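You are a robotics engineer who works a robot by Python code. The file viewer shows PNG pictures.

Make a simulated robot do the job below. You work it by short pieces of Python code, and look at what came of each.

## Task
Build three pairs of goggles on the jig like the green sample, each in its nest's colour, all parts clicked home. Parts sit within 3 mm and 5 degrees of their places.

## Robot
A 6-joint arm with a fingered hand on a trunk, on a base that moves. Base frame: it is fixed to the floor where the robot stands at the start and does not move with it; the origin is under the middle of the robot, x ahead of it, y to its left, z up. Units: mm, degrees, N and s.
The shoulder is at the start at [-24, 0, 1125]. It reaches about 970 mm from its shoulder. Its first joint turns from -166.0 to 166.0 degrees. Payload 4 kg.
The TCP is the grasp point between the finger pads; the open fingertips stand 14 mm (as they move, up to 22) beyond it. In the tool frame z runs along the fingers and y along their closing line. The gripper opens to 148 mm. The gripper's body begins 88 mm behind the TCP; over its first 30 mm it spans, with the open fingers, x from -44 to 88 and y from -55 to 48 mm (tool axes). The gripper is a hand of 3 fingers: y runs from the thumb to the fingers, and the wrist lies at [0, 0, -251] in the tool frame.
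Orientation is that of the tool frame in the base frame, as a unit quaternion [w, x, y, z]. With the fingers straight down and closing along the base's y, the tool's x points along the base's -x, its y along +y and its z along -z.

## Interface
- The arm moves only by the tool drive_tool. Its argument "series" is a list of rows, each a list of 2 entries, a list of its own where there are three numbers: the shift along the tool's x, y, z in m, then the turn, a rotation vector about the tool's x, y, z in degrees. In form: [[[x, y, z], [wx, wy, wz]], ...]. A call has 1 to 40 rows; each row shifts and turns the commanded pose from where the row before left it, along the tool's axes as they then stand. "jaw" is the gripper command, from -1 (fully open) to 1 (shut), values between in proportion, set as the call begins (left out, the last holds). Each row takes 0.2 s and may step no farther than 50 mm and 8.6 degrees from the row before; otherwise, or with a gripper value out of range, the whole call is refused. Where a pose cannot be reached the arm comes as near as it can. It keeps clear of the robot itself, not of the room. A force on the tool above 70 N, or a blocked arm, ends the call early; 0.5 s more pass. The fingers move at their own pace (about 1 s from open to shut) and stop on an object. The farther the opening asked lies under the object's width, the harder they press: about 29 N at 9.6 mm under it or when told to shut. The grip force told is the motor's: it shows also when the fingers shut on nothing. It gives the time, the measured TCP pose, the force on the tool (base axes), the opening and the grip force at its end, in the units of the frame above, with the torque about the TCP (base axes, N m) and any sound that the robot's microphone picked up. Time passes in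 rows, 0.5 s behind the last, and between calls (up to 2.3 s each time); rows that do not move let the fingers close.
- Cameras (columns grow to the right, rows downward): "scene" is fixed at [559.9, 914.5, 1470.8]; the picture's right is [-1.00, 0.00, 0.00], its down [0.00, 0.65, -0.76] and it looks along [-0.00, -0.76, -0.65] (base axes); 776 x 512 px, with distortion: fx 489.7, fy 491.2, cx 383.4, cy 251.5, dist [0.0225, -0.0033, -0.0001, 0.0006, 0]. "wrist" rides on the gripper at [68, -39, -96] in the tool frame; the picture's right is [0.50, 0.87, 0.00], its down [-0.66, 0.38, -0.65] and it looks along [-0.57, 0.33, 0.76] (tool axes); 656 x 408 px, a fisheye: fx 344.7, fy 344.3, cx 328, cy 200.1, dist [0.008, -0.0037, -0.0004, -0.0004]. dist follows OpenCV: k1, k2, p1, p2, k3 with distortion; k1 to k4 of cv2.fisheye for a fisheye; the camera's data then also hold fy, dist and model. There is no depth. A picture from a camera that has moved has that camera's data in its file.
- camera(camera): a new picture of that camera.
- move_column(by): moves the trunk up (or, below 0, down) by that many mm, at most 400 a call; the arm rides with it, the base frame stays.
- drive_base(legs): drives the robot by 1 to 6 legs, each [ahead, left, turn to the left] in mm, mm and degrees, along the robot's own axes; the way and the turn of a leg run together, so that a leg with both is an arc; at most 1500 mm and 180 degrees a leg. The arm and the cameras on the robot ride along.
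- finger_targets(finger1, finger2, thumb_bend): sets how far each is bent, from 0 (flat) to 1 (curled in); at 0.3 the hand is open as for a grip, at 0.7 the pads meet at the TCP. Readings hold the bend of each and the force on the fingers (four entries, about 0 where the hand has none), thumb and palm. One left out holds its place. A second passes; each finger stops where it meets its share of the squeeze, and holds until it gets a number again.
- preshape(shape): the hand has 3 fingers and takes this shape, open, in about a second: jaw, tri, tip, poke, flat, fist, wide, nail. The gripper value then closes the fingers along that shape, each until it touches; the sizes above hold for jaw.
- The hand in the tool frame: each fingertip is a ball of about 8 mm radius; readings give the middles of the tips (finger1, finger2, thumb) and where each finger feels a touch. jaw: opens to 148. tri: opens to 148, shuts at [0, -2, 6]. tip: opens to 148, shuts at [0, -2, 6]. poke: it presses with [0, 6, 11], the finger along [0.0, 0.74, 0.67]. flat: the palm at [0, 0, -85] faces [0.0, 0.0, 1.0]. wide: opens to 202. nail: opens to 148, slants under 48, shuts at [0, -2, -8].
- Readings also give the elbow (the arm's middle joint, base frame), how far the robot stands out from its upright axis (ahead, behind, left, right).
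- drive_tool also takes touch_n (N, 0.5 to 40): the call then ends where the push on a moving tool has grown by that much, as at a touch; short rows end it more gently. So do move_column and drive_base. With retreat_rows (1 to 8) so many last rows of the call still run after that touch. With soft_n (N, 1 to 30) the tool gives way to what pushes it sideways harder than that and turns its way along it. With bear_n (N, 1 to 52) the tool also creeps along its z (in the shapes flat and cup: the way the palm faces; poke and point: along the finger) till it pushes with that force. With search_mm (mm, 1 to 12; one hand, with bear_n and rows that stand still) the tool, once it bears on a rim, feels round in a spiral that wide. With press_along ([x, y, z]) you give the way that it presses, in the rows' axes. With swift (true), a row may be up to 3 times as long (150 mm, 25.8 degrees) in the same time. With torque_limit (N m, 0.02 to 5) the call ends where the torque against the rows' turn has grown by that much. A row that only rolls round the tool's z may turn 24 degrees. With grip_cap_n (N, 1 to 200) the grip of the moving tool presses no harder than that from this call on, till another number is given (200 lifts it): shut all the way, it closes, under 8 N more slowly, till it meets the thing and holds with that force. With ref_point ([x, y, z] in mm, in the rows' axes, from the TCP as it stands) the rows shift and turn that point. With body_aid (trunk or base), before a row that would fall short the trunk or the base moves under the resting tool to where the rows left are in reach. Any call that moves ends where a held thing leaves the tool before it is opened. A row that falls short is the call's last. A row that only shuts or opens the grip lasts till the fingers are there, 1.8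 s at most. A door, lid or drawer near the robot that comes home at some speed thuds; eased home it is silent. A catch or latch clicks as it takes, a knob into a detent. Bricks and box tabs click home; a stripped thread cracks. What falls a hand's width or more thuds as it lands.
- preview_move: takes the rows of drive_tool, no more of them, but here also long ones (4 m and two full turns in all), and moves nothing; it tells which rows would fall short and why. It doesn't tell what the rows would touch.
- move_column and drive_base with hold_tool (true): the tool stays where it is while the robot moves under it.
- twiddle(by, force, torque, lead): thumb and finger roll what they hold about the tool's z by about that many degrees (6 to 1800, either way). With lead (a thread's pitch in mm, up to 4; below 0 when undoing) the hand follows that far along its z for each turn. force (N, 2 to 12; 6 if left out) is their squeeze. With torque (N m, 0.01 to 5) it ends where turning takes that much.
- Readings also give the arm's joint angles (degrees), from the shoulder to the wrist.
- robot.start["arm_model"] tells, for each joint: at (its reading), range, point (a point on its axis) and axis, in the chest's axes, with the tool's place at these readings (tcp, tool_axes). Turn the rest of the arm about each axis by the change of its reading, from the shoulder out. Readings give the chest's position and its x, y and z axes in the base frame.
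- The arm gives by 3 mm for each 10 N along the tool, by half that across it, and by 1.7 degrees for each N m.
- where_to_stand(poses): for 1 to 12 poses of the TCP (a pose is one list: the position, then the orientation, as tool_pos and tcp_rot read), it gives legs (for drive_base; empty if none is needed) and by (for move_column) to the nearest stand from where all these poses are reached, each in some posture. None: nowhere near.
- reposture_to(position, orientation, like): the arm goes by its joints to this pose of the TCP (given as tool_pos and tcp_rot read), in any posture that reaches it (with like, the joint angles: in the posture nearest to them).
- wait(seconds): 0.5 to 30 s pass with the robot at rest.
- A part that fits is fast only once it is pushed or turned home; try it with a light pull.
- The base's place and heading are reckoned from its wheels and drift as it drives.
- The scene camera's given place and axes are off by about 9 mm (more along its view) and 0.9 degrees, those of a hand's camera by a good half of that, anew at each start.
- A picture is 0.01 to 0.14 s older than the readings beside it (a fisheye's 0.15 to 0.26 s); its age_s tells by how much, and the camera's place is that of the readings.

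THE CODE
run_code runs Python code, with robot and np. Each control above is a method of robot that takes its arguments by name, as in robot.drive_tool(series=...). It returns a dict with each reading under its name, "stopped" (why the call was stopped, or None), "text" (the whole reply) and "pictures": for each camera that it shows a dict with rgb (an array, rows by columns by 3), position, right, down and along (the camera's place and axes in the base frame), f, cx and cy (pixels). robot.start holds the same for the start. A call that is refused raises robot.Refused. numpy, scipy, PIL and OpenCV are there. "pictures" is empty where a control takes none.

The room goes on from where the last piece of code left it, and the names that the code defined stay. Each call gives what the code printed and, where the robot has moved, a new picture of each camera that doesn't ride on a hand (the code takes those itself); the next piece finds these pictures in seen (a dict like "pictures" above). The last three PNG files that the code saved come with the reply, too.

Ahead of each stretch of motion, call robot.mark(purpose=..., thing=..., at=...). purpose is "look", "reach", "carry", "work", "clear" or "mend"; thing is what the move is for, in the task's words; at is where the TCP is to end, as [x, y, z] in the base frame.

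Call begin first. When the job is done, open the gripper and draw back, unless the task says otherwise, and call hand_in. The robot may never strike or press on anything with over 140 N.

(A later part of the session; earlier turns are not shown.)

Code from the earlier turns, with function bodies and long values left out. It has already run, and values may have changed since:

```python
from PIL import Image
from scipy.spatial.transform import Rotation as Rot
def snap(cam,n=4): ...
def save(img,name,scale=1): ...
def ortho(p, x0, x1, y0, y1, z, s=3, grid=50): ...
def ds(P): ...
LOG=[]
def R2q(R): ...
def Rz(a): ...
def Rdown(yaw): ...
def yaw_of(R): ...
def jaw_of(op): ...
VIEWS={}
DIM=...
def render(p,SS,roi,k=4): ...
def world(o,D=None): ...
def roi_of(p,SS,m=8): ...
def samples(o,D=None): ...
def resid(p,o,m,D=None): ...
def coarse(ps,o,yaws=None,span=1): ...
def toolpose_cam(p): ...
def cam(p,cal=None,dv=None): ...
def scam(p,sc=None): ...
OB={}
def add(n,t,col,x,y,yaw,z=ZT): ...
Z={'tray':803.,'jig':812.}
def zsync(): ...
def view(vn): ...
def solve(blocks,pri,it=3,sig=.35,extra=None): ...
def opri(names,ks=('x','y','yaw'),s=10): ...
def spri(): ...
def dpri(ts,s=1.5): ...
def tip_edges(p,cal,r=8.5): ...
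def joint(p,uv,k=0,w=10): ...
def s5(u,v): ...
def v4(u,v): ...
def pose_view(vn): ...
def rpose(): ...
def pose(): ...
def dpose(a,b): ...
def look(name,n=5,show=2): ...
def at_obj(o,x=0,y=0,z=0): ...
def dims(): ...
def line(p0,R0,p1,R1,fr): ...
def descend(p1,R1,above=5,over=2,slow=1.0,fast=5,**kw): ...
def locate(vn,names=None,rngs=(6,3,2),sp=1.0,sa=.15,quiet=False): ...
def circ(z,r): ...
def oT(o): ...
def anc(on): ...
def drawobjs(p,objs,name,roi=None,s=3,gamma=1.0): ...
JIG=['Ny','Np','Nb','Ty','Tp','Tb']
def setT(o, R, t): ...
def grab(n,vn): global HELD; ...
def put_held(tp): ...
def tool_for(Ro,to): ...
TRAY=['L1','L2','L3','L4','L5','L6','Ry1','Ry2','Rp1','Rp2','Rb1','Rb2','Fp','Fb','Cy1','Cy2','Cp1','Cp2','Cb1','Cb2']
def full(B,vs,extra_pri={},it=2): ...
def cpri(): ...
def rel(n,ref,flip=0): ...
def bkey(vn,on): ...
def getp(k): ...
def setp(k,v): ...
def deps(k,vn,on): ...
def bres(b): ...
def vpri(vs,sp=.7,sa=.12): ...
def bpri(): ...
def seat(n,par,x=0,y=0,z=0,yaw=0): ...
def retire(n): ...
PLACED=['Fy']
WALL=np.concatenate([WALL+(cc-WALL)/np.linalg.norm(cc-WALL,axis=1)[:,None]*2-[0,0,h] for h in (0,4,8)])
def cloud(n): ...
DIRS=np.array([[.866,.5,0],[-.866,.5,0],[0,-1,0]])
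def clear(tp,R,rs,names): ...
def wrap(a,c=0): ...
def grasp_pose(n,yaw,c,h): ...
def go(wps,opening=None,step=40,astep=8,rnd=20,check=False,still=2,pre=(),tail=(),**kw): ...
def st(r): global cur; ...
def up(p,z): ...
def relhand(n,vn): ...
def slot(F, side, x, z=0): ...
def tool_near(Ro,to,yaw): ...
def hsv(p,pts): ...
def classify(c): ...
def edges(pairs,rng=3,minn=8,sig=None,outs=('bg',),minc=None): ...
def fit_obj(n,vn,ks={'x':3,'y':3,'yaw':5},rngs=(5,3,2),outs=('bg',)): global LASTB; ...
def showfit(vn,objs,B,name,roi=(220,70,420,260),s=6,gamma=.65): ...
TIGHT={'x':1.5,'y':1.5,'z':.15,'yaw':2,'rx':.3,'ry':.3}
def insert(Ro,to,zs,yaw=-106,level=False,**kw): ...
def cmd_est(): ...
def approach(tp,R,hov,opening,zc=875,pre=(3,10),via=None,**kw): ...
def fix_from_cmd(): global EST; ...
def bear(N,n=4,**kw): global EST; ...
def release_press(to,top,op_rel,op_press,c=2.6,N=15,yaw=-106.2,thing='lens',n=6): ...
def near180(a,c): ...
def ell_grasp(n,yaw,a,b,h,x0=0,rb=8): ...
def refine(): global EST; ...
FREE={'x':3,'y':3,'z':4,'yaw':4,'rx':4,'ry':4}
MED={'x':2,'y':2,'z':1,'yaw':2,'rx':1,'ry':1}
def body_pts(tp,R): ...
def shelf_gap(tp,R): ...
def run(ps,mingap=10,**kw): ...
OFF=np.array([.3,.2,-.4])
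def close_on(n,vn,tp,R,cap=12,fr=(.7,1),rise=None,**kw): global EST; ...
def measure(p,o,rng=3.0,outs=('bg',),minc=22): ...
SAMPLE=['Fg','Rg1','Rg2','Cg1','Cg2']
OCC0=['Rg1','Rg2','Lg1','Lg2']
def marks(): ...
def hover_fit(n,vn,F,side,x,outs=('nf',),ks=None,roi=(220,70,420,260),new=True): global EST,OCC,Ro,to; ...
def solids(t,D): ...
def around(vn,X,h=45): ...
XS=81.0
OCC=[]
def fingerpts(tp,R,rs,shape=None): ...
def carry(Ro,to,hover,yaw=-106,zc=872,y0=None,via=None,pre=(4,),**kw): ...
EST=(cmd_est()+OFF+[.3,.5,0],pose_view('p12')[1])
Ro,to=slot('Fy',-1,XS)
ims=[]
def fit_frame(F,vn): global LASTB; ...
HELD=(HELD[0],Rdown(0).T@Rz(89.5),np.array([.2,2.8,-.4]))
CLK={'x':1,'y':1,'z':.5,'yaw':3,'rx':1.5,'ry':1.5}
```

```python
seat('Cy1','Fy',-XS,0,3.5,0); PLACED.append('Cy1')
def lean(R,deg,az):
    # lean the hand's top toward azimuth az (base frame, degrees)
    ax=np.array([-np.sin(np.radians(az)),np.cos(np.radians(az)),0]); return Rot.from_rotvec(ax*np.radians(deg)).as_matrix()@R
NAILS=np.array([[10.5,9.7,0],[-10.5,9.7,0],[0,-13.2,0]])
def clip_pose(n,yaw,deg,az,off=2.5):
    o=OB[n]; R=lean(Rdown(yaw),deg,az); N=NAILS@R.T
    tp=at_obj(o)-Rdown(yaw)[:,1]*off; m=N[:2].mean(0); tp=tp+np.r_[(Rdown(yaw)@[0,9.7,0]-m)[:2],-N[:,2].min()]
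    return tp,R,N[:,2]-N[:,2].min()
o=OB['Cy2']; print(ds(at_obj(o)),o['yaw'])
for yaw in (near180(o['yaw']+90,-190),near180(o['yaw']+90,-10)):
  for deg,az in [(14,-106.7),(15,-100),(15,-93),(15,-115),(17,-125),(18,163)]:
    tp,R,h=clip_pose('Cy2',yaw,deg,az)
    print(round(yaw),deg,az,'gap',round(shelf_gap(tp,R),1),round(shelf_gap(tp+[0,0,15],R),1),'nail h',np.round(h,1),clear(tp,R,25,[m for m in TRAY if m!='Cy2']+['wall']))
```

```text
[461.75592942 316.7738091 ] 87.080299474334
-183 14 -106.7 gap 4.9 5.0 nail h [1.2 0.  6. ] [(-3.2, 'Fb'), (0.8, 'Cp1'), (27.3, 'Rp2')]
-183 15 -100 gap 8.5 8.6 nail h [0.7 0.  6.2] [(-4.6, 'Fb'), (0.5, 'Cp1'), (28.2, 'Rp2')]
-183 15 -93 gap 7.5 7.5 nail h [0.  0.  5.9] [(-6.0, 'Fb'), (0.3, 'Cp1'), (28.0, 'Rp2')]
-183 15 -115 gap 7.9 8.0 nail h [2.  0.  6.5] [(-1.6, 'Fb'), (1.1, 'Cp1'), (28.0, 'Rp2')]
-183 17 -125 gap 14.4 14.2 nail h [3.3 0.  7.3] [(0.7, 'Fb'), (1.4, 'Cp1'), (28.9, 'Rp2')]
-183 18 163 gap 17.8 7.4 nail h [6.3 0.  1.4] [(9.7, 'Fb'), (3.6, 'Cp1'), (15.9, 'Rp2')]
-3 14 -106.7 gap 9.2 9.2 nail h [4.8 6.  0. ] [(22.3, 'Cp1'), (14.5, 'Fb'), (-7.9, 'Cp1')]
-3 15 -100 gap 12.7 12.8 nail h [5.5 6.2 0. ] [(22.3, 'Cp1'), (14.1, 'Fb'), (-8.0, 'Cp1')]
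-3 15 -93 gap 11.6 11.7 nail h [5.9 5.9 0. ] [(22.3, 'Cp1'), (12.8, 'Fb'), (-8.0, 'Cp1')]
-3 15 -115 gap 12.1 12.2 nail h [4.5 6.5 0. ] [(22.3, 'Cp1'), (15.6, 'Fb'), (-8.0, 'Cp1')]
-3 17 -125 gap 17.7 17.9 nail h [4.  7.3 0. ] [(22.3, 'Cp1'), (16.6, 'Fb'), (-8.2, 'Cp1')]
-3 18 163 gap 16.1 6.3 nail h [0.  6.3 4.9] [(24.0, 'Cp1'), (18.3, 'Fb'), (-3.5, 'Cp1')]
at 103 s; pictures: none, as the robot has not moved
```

```python
import inspect
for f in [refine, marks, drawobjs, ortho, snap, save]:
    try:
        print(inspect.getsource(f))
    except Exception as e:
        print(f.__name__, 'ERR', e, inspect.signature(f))
for n,o in OB.items():
    print(n,{k:(np.round(v,1) if not isinstance(v,str) else v) for k,v in o.items()}, 'ds',np.round(ds(oT(o)[1]),0))
print(TRAY,PLACED,JIG,SAMPLE,OCC,OCC0)
print(TIGHT,MED,FREE,CLK,NAILS,DIRS,OFF,Z,DIM)
print(cur['text'])
```

```text
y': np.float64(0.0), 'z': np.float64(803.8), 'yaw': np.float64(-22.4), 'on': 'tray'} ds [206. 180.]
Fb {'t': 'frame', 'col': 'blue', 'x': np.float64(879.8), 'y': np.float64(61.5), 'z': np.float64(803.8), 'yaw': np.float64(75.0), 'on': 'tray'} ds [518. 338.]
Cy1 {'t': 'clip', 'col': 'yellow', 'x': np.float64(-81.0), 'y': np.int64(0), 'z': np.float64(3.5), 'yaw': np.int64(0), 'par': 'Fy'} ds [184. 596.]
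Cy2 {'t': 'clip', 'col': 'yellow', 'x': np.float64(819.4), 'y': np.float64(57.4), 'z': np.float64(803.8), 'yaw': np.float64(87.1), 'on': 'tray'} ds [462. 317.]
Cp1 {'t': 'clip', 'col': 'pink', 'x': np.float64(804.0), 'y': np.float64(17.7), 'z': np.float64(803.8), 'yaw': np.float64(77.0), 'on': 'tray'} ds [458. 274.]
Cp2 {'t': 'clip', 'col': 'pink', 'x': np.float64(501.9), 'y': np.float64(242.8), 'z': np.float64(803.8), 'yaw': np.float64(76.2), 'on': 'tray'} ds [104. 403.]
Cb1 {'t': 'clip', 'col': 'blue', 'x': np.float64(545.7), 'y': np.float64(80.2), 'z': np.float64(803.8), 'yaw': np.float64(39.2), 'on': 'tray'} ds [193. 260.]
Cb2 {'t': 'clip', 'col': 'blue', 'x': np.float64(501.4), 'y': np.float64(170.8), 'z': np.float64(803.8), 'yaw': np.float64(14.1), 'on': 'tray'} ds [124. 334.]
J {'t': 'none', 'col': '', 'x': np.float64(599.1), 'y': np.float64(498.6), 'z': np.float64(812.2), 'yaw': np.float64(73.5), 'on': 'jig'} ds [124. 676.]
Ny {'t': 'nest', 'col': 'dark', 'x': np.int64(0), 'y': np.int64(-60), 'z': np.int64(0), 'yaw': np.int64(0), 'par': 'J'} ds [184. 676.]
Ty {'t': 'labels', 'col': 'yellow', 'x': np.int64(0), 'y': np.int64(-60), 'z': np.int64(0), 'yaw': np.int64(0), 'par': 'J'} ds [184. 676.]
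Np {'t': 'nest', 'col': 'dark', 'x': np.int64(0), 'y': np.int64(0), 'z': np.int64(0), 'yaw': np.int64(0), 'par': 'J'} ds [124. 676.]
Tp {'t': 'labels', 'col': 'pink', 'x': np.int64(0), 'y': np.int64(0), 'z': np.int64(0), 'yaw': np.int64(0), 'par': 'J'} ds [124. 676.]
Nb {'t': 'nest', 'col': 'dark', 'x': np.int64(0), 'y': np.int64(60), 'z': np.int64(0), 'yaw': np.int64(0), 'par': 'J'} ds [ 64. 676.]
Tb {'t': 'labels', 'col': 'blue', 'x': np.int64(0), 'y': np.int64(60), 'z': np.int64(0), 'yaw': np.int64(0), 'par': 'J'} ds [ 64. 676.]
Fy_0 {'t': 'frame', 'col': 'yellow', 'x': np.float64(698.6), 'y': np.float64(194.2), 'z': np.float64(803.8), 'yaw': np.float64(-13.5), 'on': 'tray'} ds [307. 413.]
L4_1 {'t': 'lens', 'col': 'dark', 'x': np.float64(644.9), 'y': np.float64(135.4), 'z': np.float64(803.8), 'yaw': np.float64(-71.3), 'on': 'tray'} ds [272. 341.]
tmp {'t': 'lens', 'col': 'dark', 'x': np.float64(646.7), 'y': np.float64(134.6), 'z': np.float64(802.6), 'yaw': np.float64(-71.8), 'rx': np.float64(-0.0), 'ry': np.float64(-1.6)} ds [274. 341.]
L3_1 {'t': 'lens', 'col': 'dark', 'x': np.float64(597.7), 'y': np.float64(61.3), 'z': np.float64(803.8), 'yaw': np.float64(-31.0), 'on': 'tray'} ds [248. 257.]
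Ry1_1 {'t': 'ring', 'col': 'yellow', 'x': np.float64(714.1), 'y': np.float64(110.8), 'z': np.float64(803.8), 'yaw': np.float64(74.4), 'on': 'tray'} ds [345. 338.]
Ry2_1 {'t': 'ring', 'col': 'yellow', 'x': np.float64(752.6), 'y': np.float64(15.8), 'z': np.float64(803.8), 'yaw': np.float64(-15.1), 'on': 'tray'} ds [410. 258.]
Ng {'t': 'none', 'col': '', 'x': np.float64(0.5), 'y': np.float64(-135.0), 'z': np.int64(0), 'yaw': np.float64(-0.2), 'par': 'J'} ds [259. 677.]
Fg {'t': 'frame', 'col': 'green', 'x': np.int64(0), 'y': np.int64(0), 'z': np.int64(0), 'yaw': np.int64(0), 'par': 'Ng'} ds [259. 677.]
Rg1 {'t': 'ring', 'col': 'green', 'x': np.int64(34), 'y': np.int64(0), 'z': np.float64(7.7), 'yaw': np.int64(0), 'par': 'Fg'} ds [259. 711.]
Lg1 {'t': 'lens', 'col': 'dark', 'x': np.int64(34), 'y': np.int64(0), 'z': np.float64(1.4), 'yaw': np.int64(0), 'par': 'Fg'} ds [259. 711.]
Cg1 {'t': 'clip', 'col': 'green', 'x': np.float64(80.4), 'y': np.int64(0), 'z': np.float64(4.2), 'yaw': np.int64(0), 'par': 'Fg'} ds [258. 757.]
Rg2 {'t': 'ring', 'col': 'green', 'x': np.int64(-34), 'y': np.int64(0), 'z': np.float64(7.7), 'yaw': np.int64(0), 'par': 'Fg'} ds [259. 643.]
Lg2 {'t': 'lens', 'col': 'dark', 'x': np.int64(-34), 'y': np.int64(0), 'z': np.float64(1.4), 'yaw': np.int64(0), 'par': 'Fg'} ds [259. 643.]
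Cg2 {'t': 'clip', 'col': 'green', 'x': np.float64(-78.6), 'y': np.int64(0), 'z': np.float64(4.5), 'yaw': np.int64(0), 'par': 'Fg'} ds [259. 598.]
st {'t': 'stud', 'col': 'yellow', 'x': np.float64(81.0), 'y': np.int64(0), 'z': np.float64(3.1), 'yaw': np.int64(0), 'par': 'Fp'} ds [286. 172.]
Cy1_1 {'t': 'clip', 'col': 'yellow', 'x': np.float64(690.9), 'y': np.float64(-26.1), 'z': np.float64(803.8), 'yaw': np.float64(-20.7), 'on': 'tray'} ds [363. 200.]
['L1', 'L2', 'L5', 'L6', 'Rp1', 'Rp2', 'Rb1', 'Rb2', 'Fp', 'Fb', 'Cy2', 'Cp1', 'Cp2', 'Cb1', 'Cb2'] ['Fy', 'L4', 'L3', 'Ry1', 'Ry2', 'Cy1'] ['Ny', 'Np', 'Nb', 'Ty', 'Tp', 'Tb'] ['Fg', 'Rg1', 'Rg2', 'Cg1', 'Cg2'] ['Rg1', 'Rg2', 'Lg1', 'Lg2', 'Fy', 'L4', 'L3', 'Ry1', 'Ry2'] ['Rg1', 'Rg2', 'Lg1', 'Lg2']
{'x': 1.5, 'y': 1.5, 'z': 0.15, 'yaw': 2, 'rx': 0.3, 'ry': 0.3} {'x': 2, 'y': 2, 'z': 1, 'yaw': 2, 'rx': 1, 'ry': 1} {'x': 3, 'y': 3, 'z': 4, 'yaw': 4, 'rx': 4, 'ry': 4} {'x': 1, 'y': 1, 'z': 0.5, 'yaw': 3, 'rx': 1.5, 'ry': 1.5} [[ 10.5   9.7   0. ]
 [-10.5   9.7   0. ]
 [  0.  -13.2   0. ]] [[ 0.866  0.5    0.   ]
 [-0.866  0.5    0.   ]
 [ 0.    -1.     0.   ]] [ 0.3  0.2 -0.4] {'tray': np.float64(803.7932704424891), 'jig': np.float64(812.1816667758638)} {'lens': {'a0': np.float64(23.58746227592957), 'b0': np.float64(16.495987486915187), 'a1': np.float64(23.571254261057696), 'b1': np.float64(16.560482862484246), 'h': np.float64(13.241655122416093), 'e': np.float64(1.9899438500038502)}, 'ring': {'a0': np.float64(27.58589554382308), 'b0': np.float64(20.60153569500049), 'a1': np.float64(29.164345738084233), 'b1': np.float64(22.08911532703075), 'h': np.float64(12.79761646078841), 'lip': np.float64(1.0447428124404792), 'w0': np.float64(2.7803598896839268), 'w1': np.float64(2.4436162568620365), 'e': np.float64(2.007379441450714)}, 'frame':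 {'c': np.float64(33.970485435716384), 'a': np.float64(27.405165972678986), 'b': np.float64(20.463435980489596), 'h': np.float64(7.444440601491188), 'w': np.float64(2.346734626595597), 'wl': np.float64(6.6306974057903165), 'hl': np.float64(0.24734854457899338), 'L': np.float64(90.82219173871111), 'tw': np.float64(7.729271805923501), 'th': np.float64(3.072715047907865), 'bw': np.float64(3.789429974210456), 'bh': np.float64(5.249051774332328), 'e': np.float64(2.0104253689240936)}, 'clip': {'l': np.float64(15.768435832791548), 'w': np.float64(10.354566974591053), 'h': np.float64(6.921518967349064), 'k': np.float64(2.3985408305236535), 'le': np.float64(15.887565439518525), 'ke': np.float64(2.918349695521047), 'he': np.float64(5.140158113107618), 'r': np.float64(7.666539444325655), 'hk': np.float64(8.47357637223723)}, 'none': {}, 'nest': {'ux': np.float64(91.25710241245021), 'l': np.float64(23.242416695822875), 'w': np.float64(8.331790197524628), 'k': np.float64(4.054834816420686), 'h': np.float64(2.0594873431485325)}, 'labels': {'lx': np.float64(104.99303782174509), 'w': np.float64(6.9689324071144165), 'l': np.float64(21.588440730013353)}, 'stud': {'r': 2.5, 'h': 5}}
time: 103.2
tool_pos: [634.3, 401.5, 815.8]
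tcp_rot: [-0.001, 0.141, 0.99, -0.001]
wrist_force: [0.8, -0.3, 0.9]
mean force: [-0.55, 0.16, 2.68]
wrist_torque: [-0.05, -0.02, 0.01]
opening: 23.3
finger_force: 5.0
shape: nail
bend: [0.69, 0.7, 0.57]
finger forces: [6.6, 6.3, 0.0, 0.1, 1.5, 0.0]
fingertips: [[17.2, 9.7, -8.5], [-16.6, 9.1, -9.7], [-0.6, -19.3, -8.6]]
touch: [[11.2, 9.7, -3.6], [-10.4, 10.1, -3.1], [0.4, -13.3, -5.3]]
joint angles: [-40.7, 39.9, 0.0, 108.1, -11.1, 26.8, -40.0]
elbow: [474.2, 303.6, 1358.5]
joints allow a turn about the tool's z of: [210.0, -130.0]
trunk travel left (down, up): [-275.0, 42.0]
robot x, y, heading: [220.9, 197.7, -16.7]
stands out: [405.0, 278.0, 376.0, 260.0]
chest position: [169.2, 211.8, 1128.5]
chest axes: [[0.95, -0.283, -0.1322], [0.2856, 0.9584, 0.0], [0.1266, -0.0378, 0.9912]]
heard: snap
at 103 s; pictures: none, as the robot has not moved
```

```python
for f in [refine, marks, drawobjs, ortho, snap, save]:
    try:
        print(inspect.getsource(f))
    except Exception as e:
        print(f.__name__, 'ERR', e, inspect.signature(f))
for n in ['L1','L2','L5','L6','Rp1','Rp2','Rb1','Rb2','Fp','Fy']:
    o=OB[n]
    print(n,{k:(round(float(v),1) if not isinstance(v,str) else v) for k,v in o.items()}, 'ds',np.round(ds(oT(o)[1]),0))
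p=snap('scene',3)
from PIL import Image
Image.fromarray(np.clip(p['rgb'],0,255).astype(np.uint8)).resize((1552,1024),Image.LANCZOS).save('sc.png')
print(list(VIEWS))
print(np.round(ds(WALL).min(0)),np.round(ds(WALL).max(0)))
```

```text
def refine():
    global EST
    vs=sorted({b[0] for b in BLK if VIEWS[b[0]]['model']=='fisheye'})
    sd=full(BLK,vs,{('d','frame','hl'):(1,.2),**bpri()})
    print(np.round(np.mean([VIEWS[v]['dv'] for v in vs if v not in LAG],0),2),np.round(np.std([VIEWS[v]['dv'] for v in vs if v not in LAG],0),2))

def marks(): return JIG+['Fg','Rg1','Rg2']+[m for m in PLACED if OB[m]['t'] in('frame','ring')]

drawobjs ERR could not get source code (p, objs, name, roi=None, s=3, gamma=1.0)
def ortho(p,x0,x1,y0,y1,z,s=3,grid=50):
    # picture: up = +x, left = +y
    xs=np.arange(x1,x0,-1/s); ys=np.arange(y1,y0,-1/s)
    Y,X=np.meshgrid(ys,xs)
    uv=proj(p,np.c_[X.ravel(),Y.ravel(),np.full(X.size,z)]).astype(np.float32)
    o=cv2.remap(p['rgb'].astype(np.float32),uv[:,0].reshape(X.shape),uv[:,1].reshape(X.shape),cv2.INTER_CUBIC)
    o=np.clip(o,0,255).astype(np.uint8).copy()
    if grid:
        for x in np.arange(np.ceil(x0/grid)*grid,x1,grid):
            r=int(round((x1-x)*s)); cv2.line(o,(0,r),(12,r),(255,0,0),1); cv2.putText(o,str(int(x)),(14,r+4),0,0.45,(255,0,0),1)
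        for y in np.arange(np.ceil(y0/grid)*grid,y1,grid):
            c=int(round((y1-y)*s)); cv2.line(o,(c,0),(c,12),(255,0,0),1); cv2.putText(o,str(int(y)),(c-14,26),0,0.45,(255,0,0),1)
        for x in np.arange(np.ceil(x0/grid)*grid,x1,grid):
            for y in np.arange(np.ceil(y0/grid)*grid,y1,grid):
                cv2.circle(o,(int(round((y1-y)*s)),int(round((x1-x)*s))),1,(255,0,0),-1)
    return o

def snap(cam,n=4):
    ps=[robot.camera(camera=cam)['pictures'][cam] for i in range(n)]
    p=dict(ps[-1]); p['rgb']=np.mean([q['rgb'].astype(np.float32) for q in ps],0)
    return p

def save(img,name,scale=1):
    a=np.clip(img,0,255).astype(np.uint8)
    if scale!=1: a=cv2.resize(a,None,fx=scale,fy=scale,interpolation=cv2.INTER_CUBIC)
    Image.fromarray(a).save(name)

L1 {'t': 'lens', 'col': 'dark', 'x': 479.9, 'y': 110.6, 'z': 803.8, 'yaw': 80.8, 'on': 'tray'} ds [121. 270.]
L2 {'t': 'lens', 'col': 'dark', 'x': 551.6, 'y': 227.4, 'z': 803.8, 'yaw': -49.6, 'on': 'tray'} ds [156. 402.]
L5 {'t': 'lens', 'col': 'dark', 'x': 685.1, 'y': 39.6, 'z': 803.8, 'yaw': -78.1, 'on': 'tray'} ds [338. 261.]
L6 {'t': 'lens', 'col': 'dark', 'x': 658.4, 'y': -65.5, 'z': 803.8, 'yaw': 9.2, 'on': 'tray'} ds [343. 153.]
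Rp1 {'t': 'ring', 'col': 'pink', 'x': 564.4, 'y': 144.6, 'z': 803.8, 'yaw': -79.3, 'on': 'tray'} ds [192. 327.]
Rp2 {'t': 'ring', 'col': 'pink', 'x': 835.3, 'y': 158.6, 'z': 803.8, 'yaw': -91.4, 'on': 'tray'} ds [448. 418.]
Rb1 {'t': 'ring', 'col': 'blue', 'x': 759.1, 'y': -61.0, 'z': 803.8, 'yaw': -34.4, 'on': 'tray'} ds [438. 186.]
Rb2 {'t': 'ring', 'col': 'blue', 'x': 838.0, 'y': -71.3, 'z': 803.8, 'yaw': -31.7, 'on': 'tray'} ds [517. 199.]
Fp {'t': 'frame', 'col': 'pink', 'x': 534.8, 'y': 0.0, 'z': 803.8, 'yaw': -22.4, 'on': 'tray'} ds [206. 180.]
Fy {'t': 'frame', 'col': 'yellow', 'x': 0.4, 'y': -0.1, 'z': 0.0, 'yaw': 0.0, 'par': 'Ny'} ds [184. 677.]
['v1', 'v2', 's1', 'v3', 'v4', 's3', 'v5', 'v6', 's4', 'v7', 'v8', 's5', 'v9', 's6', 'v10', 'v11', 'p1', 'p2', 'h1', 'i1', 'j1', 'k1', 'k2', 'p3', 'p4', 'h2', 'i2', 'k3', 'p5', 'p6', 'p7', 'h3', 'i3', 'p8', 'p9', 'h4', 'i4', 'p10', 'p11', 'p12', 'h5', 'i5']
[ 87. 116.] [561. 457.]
at 103 s; pictures: sc.png
```

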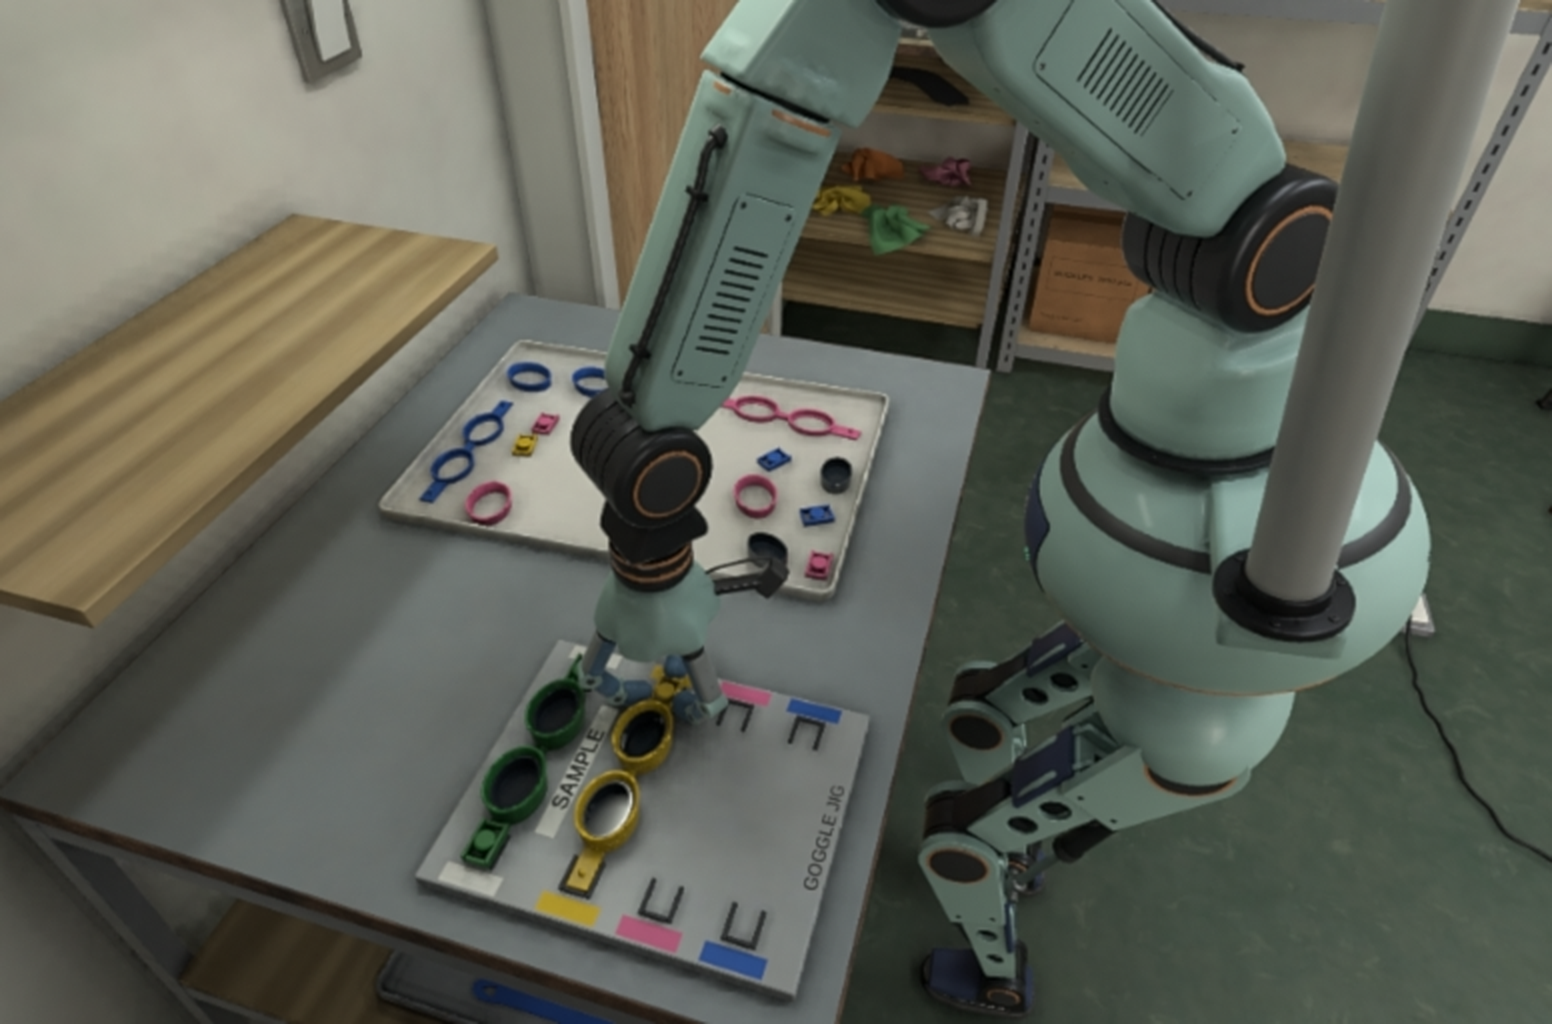

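```python
for l in LOG:
    if l['time']<25:
        print(l['time'],l['tool_pos'],l['shape'],l['opening'],l['finger forces'],l['fingertips'],l.get('touch'),l.get('mean force'),l.get('heard'))
print(OB['Fp'])
for yaw in (-22.4,-202.4):
  for x0 in (34,-34):
    tp,R,r=ell_grasp('Fp',yaw,27.4,20.5,8.8,x0=x0)
    ext=(R.T@(at_obj(OB['Fp'])-tp))[0]
    print(yaw,x0,np.round(ds(tp)),round(r,1),'rest toward',round(ext),clear(tp-[0,0,14.5],R,32,[m for m in TRAY if m!='Fp']+['wall']),clear(tp-[0,0,14.5],R,32,['Fp']))
```

```text
2.5 [527.3, -124.0, 1079.1] jaw 148.0 [0.0, 0.0, 0.0, 0.1, 0.1, 0.0] [[70.5, 41.5, 6.3], [-71.0, 40.5, 5.9], [-0.5, -82.3, 6.3]] None None None
4.7 [632.2, 125.8, 947.5] jaw 89.7 [0.0, 0.1, 0.0, 0.0, 0.0, 0.1] [[45.4, 25.7, 6.4], [-46.0, 26.3, 6.9], [-0.5, -52.9, 5.7]] None None None
6.1 [675.0, 209.8, 848.2] jaw 57.0 [0.0, 0.1, 0.1, 0.0, 0.0, 0.0] [[31.3, 18.2, 5.4], [-30.7, 18.0, 6.1], [-0.5, -36.1, 6.5]] None None None
8.2 [668.3, 205.8, 818.4] jaw 57.0 [0.4, 0.0, 0.0, 0.0, 0.0, 0.0] [[30.4, 19.1, 6.0], [-30.7, 18.0, 6.1], [-0.5, -36.1, 6.5]] [[33.1, 15.3, 14.8], None, None] None None
9.3 [668.3, 205.9, 818.6] jaw 40.8 [5.5, 3.7, 0.1, 0.0, 6.0, 0.1] [[24.3, 16.2, 5.6], [-24.6, 13.8, 4.7], [0.1, -28.2, 6.0]] [[21.8, 10.7, 6.9], [-20.2, 9.3, 6.7], [2.1, -22.2, 7.3]] [-0.18, 0.2, 0.85] None
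12.9 [670.2, 514.9, 839.8] jaw 37.6 [6.2, 5.3, 0.0, 0.1, 8.2, 0.0] [[18.9, 12.7, 3.4], [-18.4, 11.3, 3.2], [0.1, -23.5, 5.2]] [[19.7, 8.0, 13.1], [-18.3, 6.4, 12.4], [2.3, -26.5, 13.3]] None None
13.8 [673.2, 513.6, 833.9] jaw 37.6 [6.1, 5.5, 0.1, 0.0, 8.3, 0.1] [[18.9, 12.7, 3.4], [-18.4, 11.3, 3.2], [0.1, -23.5, 5.2]] [[19.9, 7.5, 12.5], [-18.9, 6.8, 11.9], [1.9, -26.1, 12.8]] None None
14.3 [673.0, 513.4, 834.0] jaw 37.6 [6.1, 5.4, 0.0, 0.0, 8.2, 0.0] [[18.9, 12.7, 3.4], [-18.4, 11.3, 3.2], [0.1, -23.5, 5.2]] [[19.6, 8.3, 12.5], [-18.8, 6.2, 11.7], [1.8, -25.8, 12.5]] [0.0, -0.18, 0.06] None
15.6 [673.0, 512.8, 832.8] jaw 37.7 [6.4, 5.3, 0.0, 0.1, 9.0, 0.0] [[18.9, 12.7, 3.4], [-18.4, 11.3, 3.2], [0.1, -23.5, 5.2]] [[20.3, 8.4, 12.0], [-18.9, 7.4, 12.2], [1.2, -25.6, 13.5]] None None
17.5 [673.3, 512.0, 830.5] jaw 37.3 [6.6, 5.6, 0.0, 0.0, 9.7, 0.1] [[18.9, 12.7, 3.4], [-17.4, 12.2, 3.0], [0.0, -25.5, 4.7]] [[19.1, 7.8, 12.5], [-17.3, 6.7, 11.4], [2.5, -27.2, 14.0]] [-0.39, -0.17, 2.68] None
22.5 [648.0, 134.4, 823.9] jaw 50.9 [0.0, 0.0, 0.1, 0.1, 0.1, 0.0] [[29.9, 16.9, 6.2], [-28.6, 15.7, 6.9], [0.1, -33.4, 5.8]] None [0.43, 0.54, 0.04] None
23.4 [648.2, 135.9, 819.0] jaw 50.9 [0.0, 0.0, 0.0, 0.0, 0.0, 0.0] [[29.9, 16.9, 6.2], [-28.6, 15.7, 6.9], [0.1, -33.4, 5.8]] None None None
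24.7 [648.1, 135.9, 819.0] jaw 34.7 [9.8, 9.7, 0.0, 0.1, 11.2, 0.1] [[21.0, 12.3, 5.0], [-20.6, 12.5, 5.4], [-0.5, -25.6, 5.9]] [[16.9, 8.7, 4.9], [-17.2, 8.4, 5.3], [0.5, -19.8, 4.1]] [0.09, -0.05, 0.02] None
{'t': 'frame', 'col': 'pink', 'x': np.float64(534.7800267610021), 'y': np.float64(0.013812976522836874), 'z': np.float64(803.7932704424891), 'yaw': np.float64(-22.416320712809856), 'on': 'tray'}
-22.4 34 [240. 179.] 31.2 rest toward 34 [(23.6, 'Cb1'), (46.2, 'L6'), (0.2, 'wall')] [(-0.9, 'Fp'), (-0.8, 'Fp'), (-0.7, 'Fp')]
-22.4 -34 [172. 186.] 31.2 rest toward -34 [(20.8, 'L1'), (32.4, 'Cb1'), (7.7, 'wall')] [(-0.8, 'Fp'), (-0.9, 'Fp'), (-0.7, 'Fp')]
-202.4 34 [239. 174.] 31.2 rest toward -34 [(10.8, 'wall'), (23.6, 'wall'), (42.7, 'Cb1')] [(-0.8, 'Fp'), (-0.9, 'Fp'), (-0.7, 'Fp')]
-202.4 -34 [172. 180.] 31.2 rest toward 34 [(20.3, 'wall'), (16.5, 'wall'), (10.4, 'Cb1')] [(-0.9, 'Fp'), (-0.8, 'Fp'), (-0.7, 'Fp')]
at 103 s; pictures: none, as the robot has not moved
```

```python
fix_from_cmd(); EST=(EST[0],pose_view('i5')[1])
print(EST[0],yaw_of(EST[1]))
for r in (20,26,32): print(r,clear(*EST,r,['Ry2','Ry1','Rg2','Cg2','Fy']), clear(*EST,r,['Rg2','Cg2','Ry2']))
tp,R,r=ell_grasp('Fp',-22.4,27.4,20.5,-6,x0=-34); print(tp,r,clear(tp,R,32,[m for m in TRAY if m!='Fp']+['wall']))
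for yaw in (-22.4,-15,-30): 
    tp,R,r=ell_grasp('Fp',yaw,27.4,20.5,-6,x0=-34); print(yaw,r,clear(tp,R,32,[m for m in TRAY if m!='Fp']+['wall']),clear(tp,R,32,['Fp']))
```

```text
[633.65965625 402.34487016 814.33299206] -16.230952234335792
20 [(1.9, 'Fy'), (2.5, 'Fy'), (4.2, 'Fy')] [(6.4, 'Ry2'), (6.7, 'Ry2'), (31.2, 'Ry2')]
26 [(6.5, 'Fy'), (6.7, 'Rg2'), (9.7, 'Fy')] [(7.1, 'Ry2'), (6.7, 'Rg2'), (37.2, 'Ry2')]
32 [(8.7, 'Ry2'), (1.7, 'Rg2'), (15.5, 'Fy')] [(8.7, 'Ry2'), (1.7, 'Rg2'), (43.1, 'Ry2')]
[504.39406754  15.52176604 803.79327044] 31.248942700319475 [(20.7, 'L1'), (32.3, 'Cb1'), (7.5, 'wall')]
-22.4 31.248942700319475 [(20.7, 'L1'), (32.3, 'Cb1'), (7.5, 'wall')] [(-0.8, 'Fp'), (-0.9, 'Fp'), (-0.7, 'Fp')]
-15 31.237642440951557 [(18.9, 'wall'), (26.3, 'Cb1'), (7.0, 'wall')] [(-1.1, 'Fp'), (-0.8, 'Fp'), (-0.5, 'Fp')]
-30 31.23715431753782 [(17.0, 'L1'), (38.1, 'Cb1'), (8.4, 'wall')] [(-0.8, 'Fp'), (-0.8, 'Fp'), (-0.5, 'Fp')]
at 103 s; pictures: scene
```

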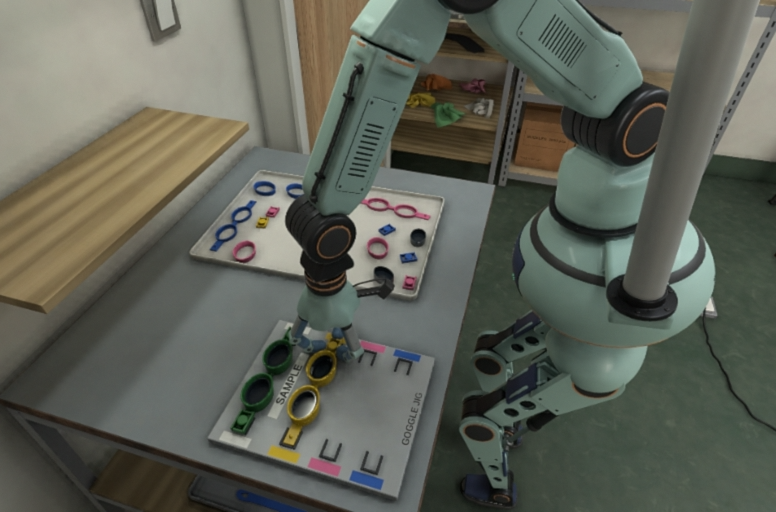

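```python
p0,R0=EST
robot.mark(purpose='clear',thing='yellow clip',at=list(p0+[0,0,16]))
run([(p0+[0,0,z],R0) for z in (.5,5,16)],jaw=jaw_of(33))
tp,R,r=ell_grasp('Fp',-22.4,27.4,20.5,-6,x0=-34)
robot.mark(purpose='reach',thing='pink frame',at=list(tp))
approach(tp,R,14,47.5,zc=865,pre=(8,))
OCC=[]; look('p13'); locate('p13',TRAY); EST=pose_view('p13'); fit_obj('Fp','p13'); showfit('p13',['Fp'],LASTB,'a.png',roi=(150,20,520,300),s=3)
print(OB['Fp'])
```

```text
time: 104.9 | tool_pos: [631.8, 400.7, 833.1] | wrist_force: [-0.6, 0.0, 0.0] | opening: 32.1 | finger_force: 0.1 | fingertips: [[21.1, 12.4, -8.5], [-20.6, 12.4, -8.2], [-0.4, -24.0, -8.2]] | joint angles: [-40.8, 37.7, 0.0, 108.8, -10.5, 28.4, -40.5]
   reading-aim ([-1.86, -1.64, 2.77], [-0.1, 0.05, 0.02])
time: 108.5 | tool_pos: [504.2, 17.0, 818.4] | wrist_force: [0.8, 0.0, 0.2] | opening: 48.5 | finger_force: 0.0 | fingertips: [[27.2, 15.6, -8.0], [-28.1, 16.3, -7.9], [0.4, -32.1, -8.0]] | joint angles: [14.4, 29.9, 0.0, 131.9, 10.2, 10.9, -108.4]
   EXTRA {'mean force': [0.11, -0.6, -0.14]}
   reading-aim ([-0.19, 1.48, 0.61], [-0.11, 0.02, -0.09])
   cam-aim ([-0.09, 0.63, 0.18], [-0.19, -0.15, -0.04])
   locate p13 [('L1', 29), ('L2', 53), ('L5', 29), ('L6', 49), ('Rp1', 14), ('Rp2', 18), ('Rb1', 33), ('Fp', 269), ('Cp1', 12), ('Cp2', 11), ('Cb1', 23), ('Cb2', 9)] 0.37 [ 0.17  0.34 -0.9   0.2   0.11 -0.05] est-aim ([0.08, 0.98, -0.73], [0.01, -0.04, -0.09])
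   fit Fp 264 0.34 {'x': (-0.0, 0.03), 'y': (-0.02, 0.02), 'yaw': (-0.01, 0.02)}
{'t': 'frame', 'col': 'pink', 'x': np.float64(534.7762819388221), 'y': np.float64(-0.0028462826623355947), 'z': np.float64(803.7932704424891), 'yaw': np.float64(-22.430718962113875), 'on': 'tray'}
at 109 s; pictures: scene, p13.png, a.png
```

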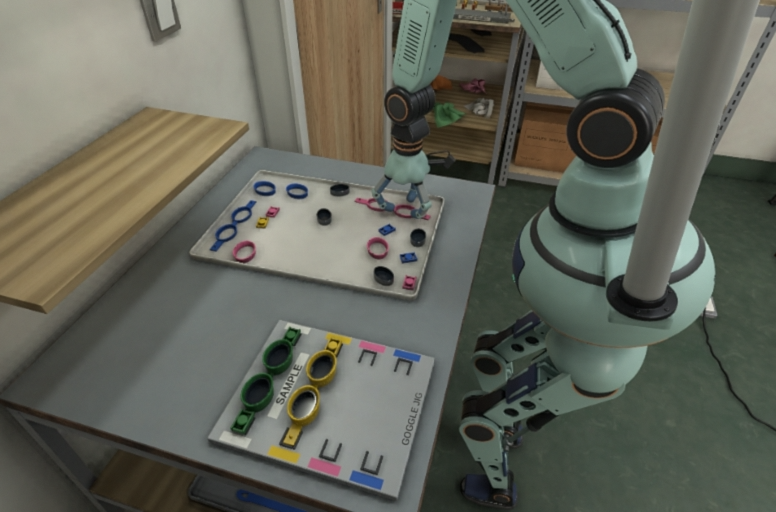

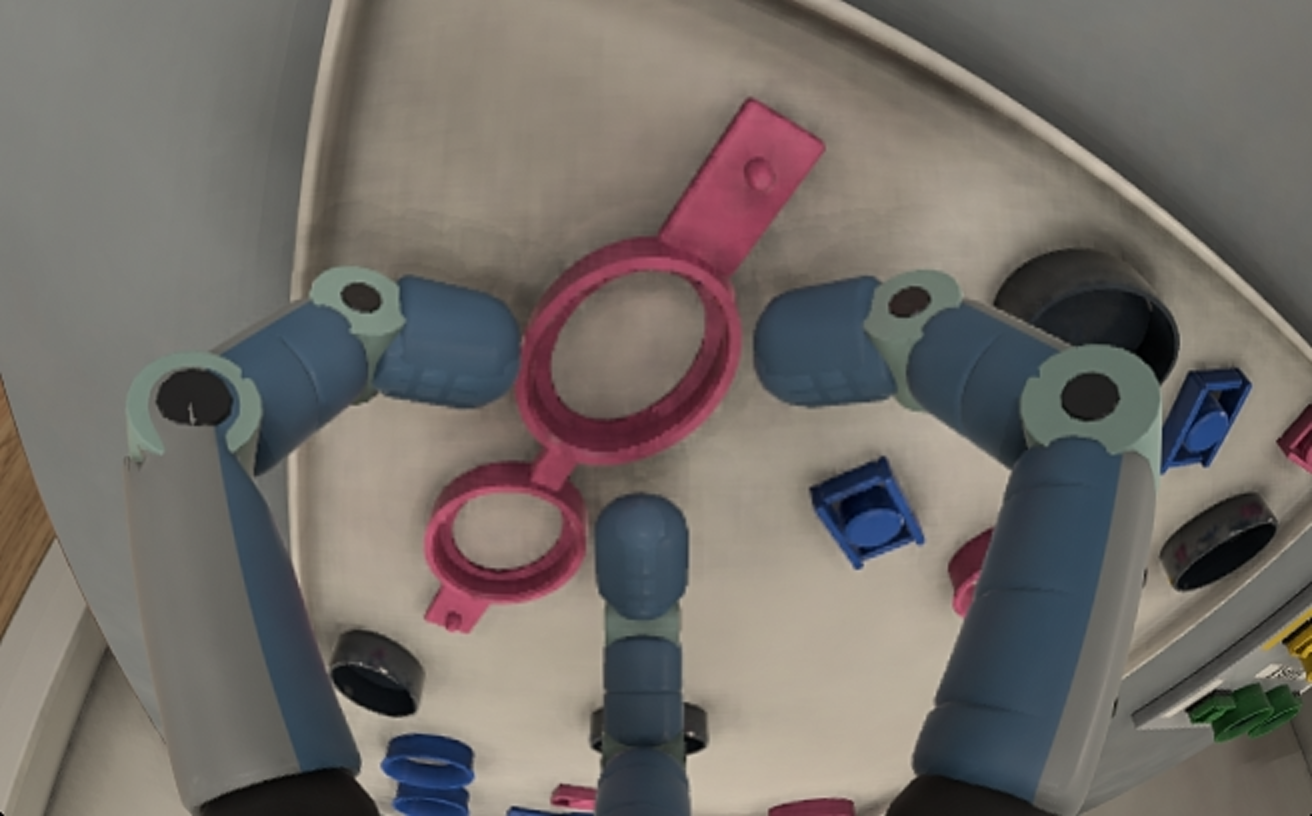

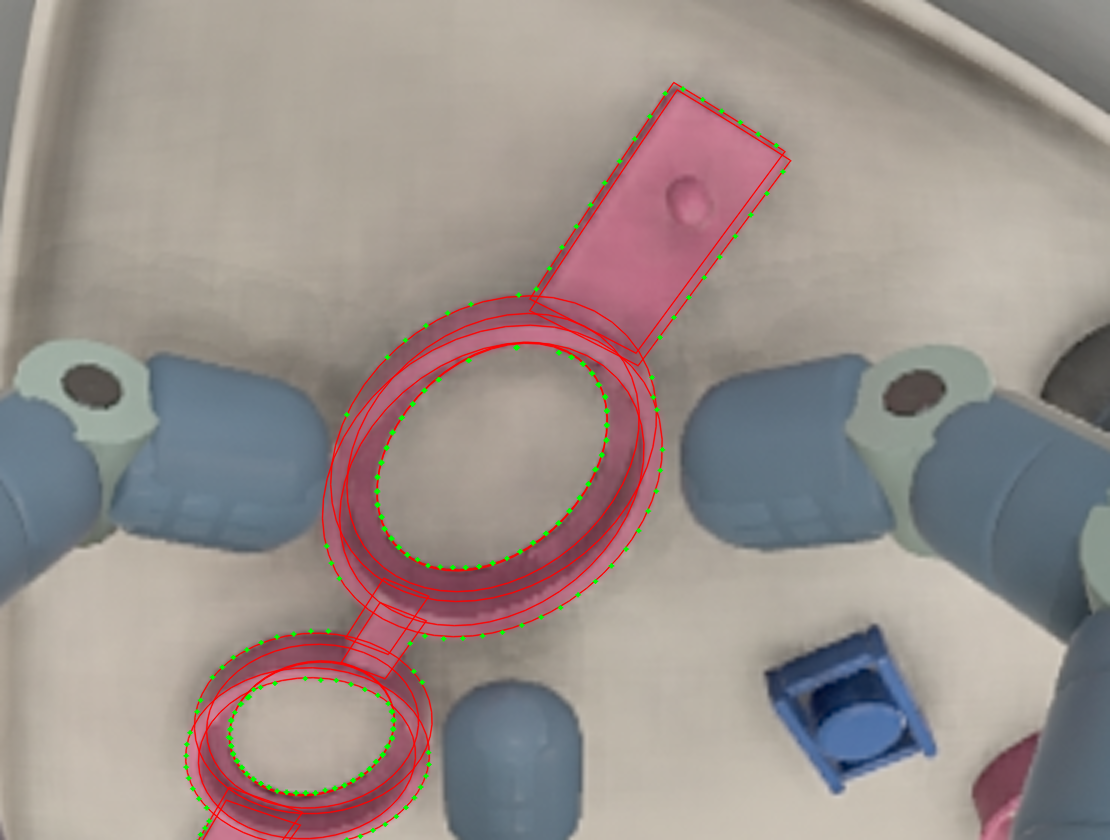

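```python
tp,R,r=ell_grasp('Fp',-22.4,27.4,20.5,-6,x0=-34)
run([(tp+[0,0,z],R) for z in (10,5,1.5,0.2,0.2)],touch_n=4)
bear(3,3,jaw=1,grip_cap_n=7)
print(cur['finger forces'],cur['touch'])
look('p14',show=0); locate('p14',[m for m in TRAY if m!='Fp']); retire('Fp'); setT(OB['Fp'],*oT(OB['Fp']))
fit_obj('Fp','p14',MED); grab('Fp','p14'); showfit('p14',['Fp'],LASTB,'a.png',roi=(150,20,520,300),s=3); print(OB['Fp'])
```

```text
time: 109.7 | tool_pos: [505.2, 14.3, 804.2] | wrist_force: [0.6, -0.9, -0.6] | opening: 48.5 | finger_force: 0.0 | fingertips: [[27.2, 15.6, -8.0], [-28.1, 16.3, -7.9], [0.4, -32.1, -8.0]] | joint angles: [14.6, 32.1, 0.0, 131.2, 11.9, 9.5, -110.4]
   reading-aim ([0.81, -1.21, 0.21], [-0.11, 0.02, -0.09])
time: 111.5 | tool_pos: [504.6, 15.2, 802.8] | wrist_force: [0.7, -0.2, 2.6] | opening: 41.8 | finger_force: 7.3 | fingertips: [[25.7, 14.7, -7.7], [-25.2, 15.5, -8.8], [-0.3, -29.1, -8.5]] | joint angles: [14.6, 32.3, 0.0, 131.2, 12.3, 9.3, -110.8]
   EXTRA {'mean force': [-0.11, -0.16, 2.58], 'touch': [[22.6, 8.9, -5.7], [-22.0, 9.0, -5.0], [-0.2, -22.9, -8.2]]}
[5.9, 5.9, 0.0, 0.0, 7.2, 0.0] [[22.6, 8.9, -5.7], [-22.0, 9.0, -5.0], [-0.2, -22.9, -8.2]]
   cam-aim ([-1.35, -1.36, 0.83], [-0.03, -0.2, -0.15])
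   locate p14 [('L1', 31), ('L2', 53), ('L5', 26), ('L6', 38), ('Rp1', 11), ('Rb1', 21), ('Cb1', 20), ('Cb2', 10)] 0.4 [ 1.16  0.48 -0.53  0.07  0.11  0.13] est-aim ([-0.18, -0.88, 0.3], [0.03, -0.09, -0.02])
   fit Fp 231 0.32 {'x': (0.99, 0.08), 'y': (-0.9, 0.02), 'z': (-0.09, 0.08), 'yaw': (1.02, 0.03), 'rx': (-0.01, 0.19), 'ry': (0.07, 0.06)}
   in hand Fp [-33.76  -2.13  -0.42] [-0.08  0.14  1.01]
{'t': 'frame', 'col': 'pink', 'x': np.float64(535.7650726482899), 'y': np.float64(-0.9047484315463215), 'z': np.float64(803.7007225316643), 'yaw': np.float64(-21.409497795877616), 'rx': np.float64(-0.012712140870570342), 'ry': np.float64(0.07065336667973478)}
at 112 s; pictures: scene, a.png
```

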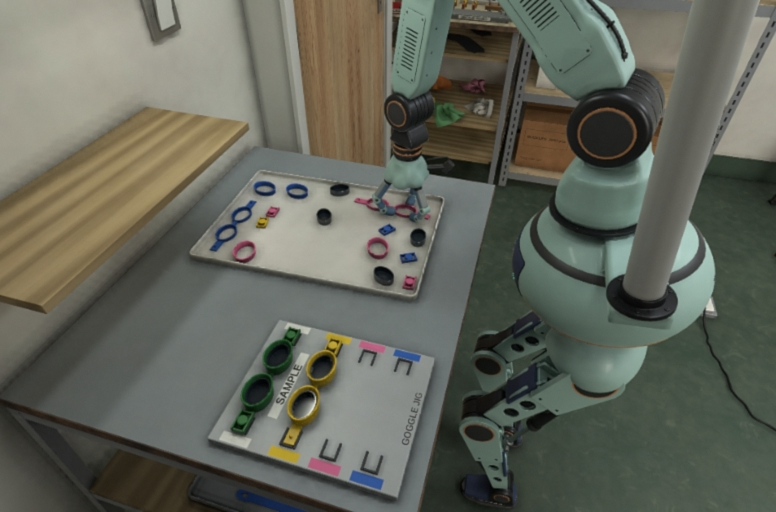

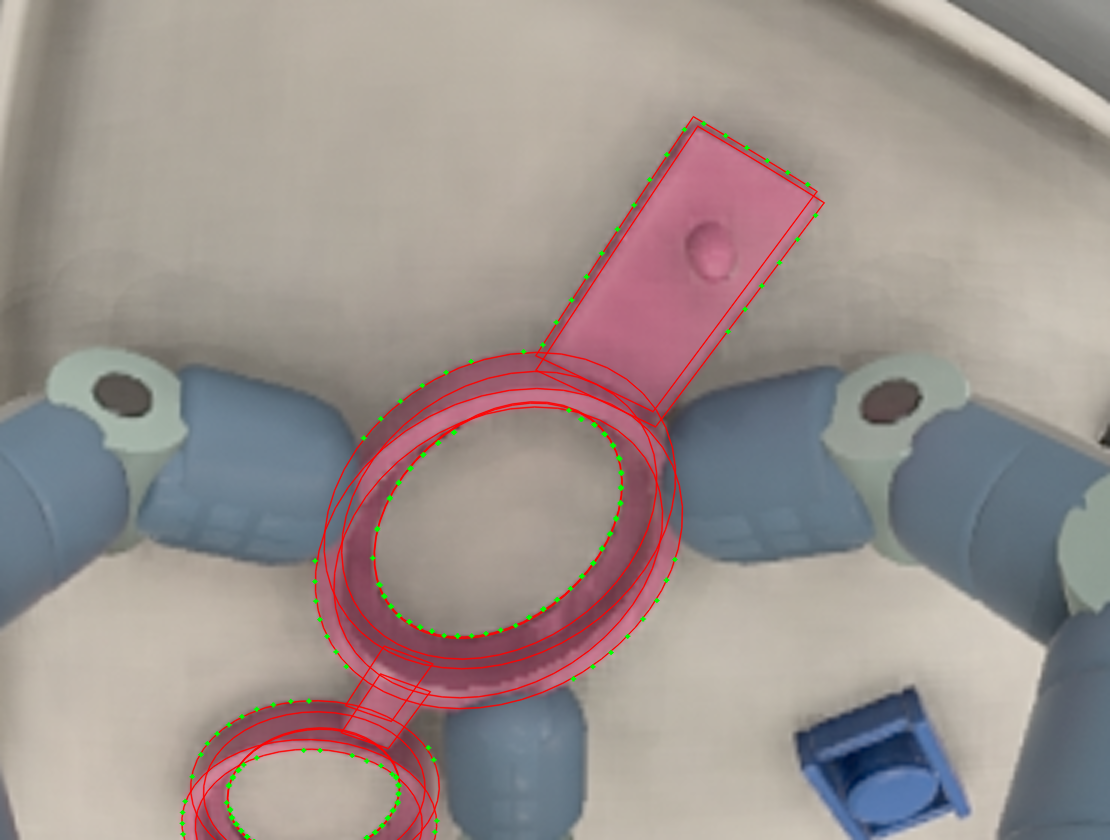

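```python
Ro,to=oT(OB['Np'])
robot.mark(purpose='carry',thing='pink frame',at=list(tool_near(Ro,to,-106)[0]))
carry(Ro,to,11,zc=862,pre=(4,12,20))
print(cur['finger forces'],cur['touch'])
look('h6',show=0); put_held(pose_view('h6')); OCC=OCC0+PLACED+['Fp']
locate('h6',marks()); put_held(pose_view('h6'))
fit_obj('Fp','h6',FREE,rngs=(8,5,3,2)); grab('Fp','h6'); rel('Fp','Np'); EST=pose_view('h6')
showfit('h6',['Fp','Np'],LASTB,'a.png',roi=(150,20,520,330),s=3)
```

```text
time: 116.4 | tool_pos: [610.1, 530.4, 822.2] | wrist_force: [0.6, 1.1, 0.3] | opening: 41.8 | finger_force: 6.5 | fingertips: [[25.2, 13.7, -8.7], [-25.4, 14.5, -8.3], [-0.3, -29.1, -8.5]] | joint angles: [-54.6, 44.7, 0.0, 98.0, -11.5, 33.5, 64.9]
   EXTRA {'mean force': [0.15, -0.14, -0.5], 'touch': [[21.3, 8.9, -6.2], [-21.3, 9.4, -5.5], [-1.7, -22.8, -7.9]]}
   reading-aim ([-1.13, 0.21, -0.48], [0.07, -0.03, -0.07])
[5.0, 4.9, 0.1, 0.0, 7.1, 0.1] [[21.3, 8.9, -6.2], [-21.3, 9.4, -5.5], [-1.7, -22.8, -7.9]]
   cam-aim ([-0.94, -1.24, -1.14], [-0.01, 0.01, 0.01])
   locate h6 [('Ny', 28), ('Np', 30), ('Nb', 49), ('Ty', 36), ('Tp', 31), ('Fg', 17), ('Rg1', 11), ('Rg2', 13), ('Fy', 8), ('Ry1', 24), ('Ry2', 17)] 0.5 [-0.86 -0.05 -0.09  0.03 -0.02 -0.  ] est-aim ([-1.8, -1.28, -1.23], [0.01, -0.01, 0.01])
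   fit Fp 115 0.35 {'x': (-0.02, 0.04), 'y': (-0.31, 0.12), 'z': (-0.6, 0.12), 'yaw': (0.4, 0.06), 'rx': (-0.12, 0.25), 'ry': (0.43, 0.08)}
   in hand Fp [-34.06  -2.05   0.18] [-0.19  0.57  1.41]
   rel Fp [-2.04  1.29  9.16] [-0.11  0.44  0.4 ]
at 116 s; pictures: scene, a.png
```

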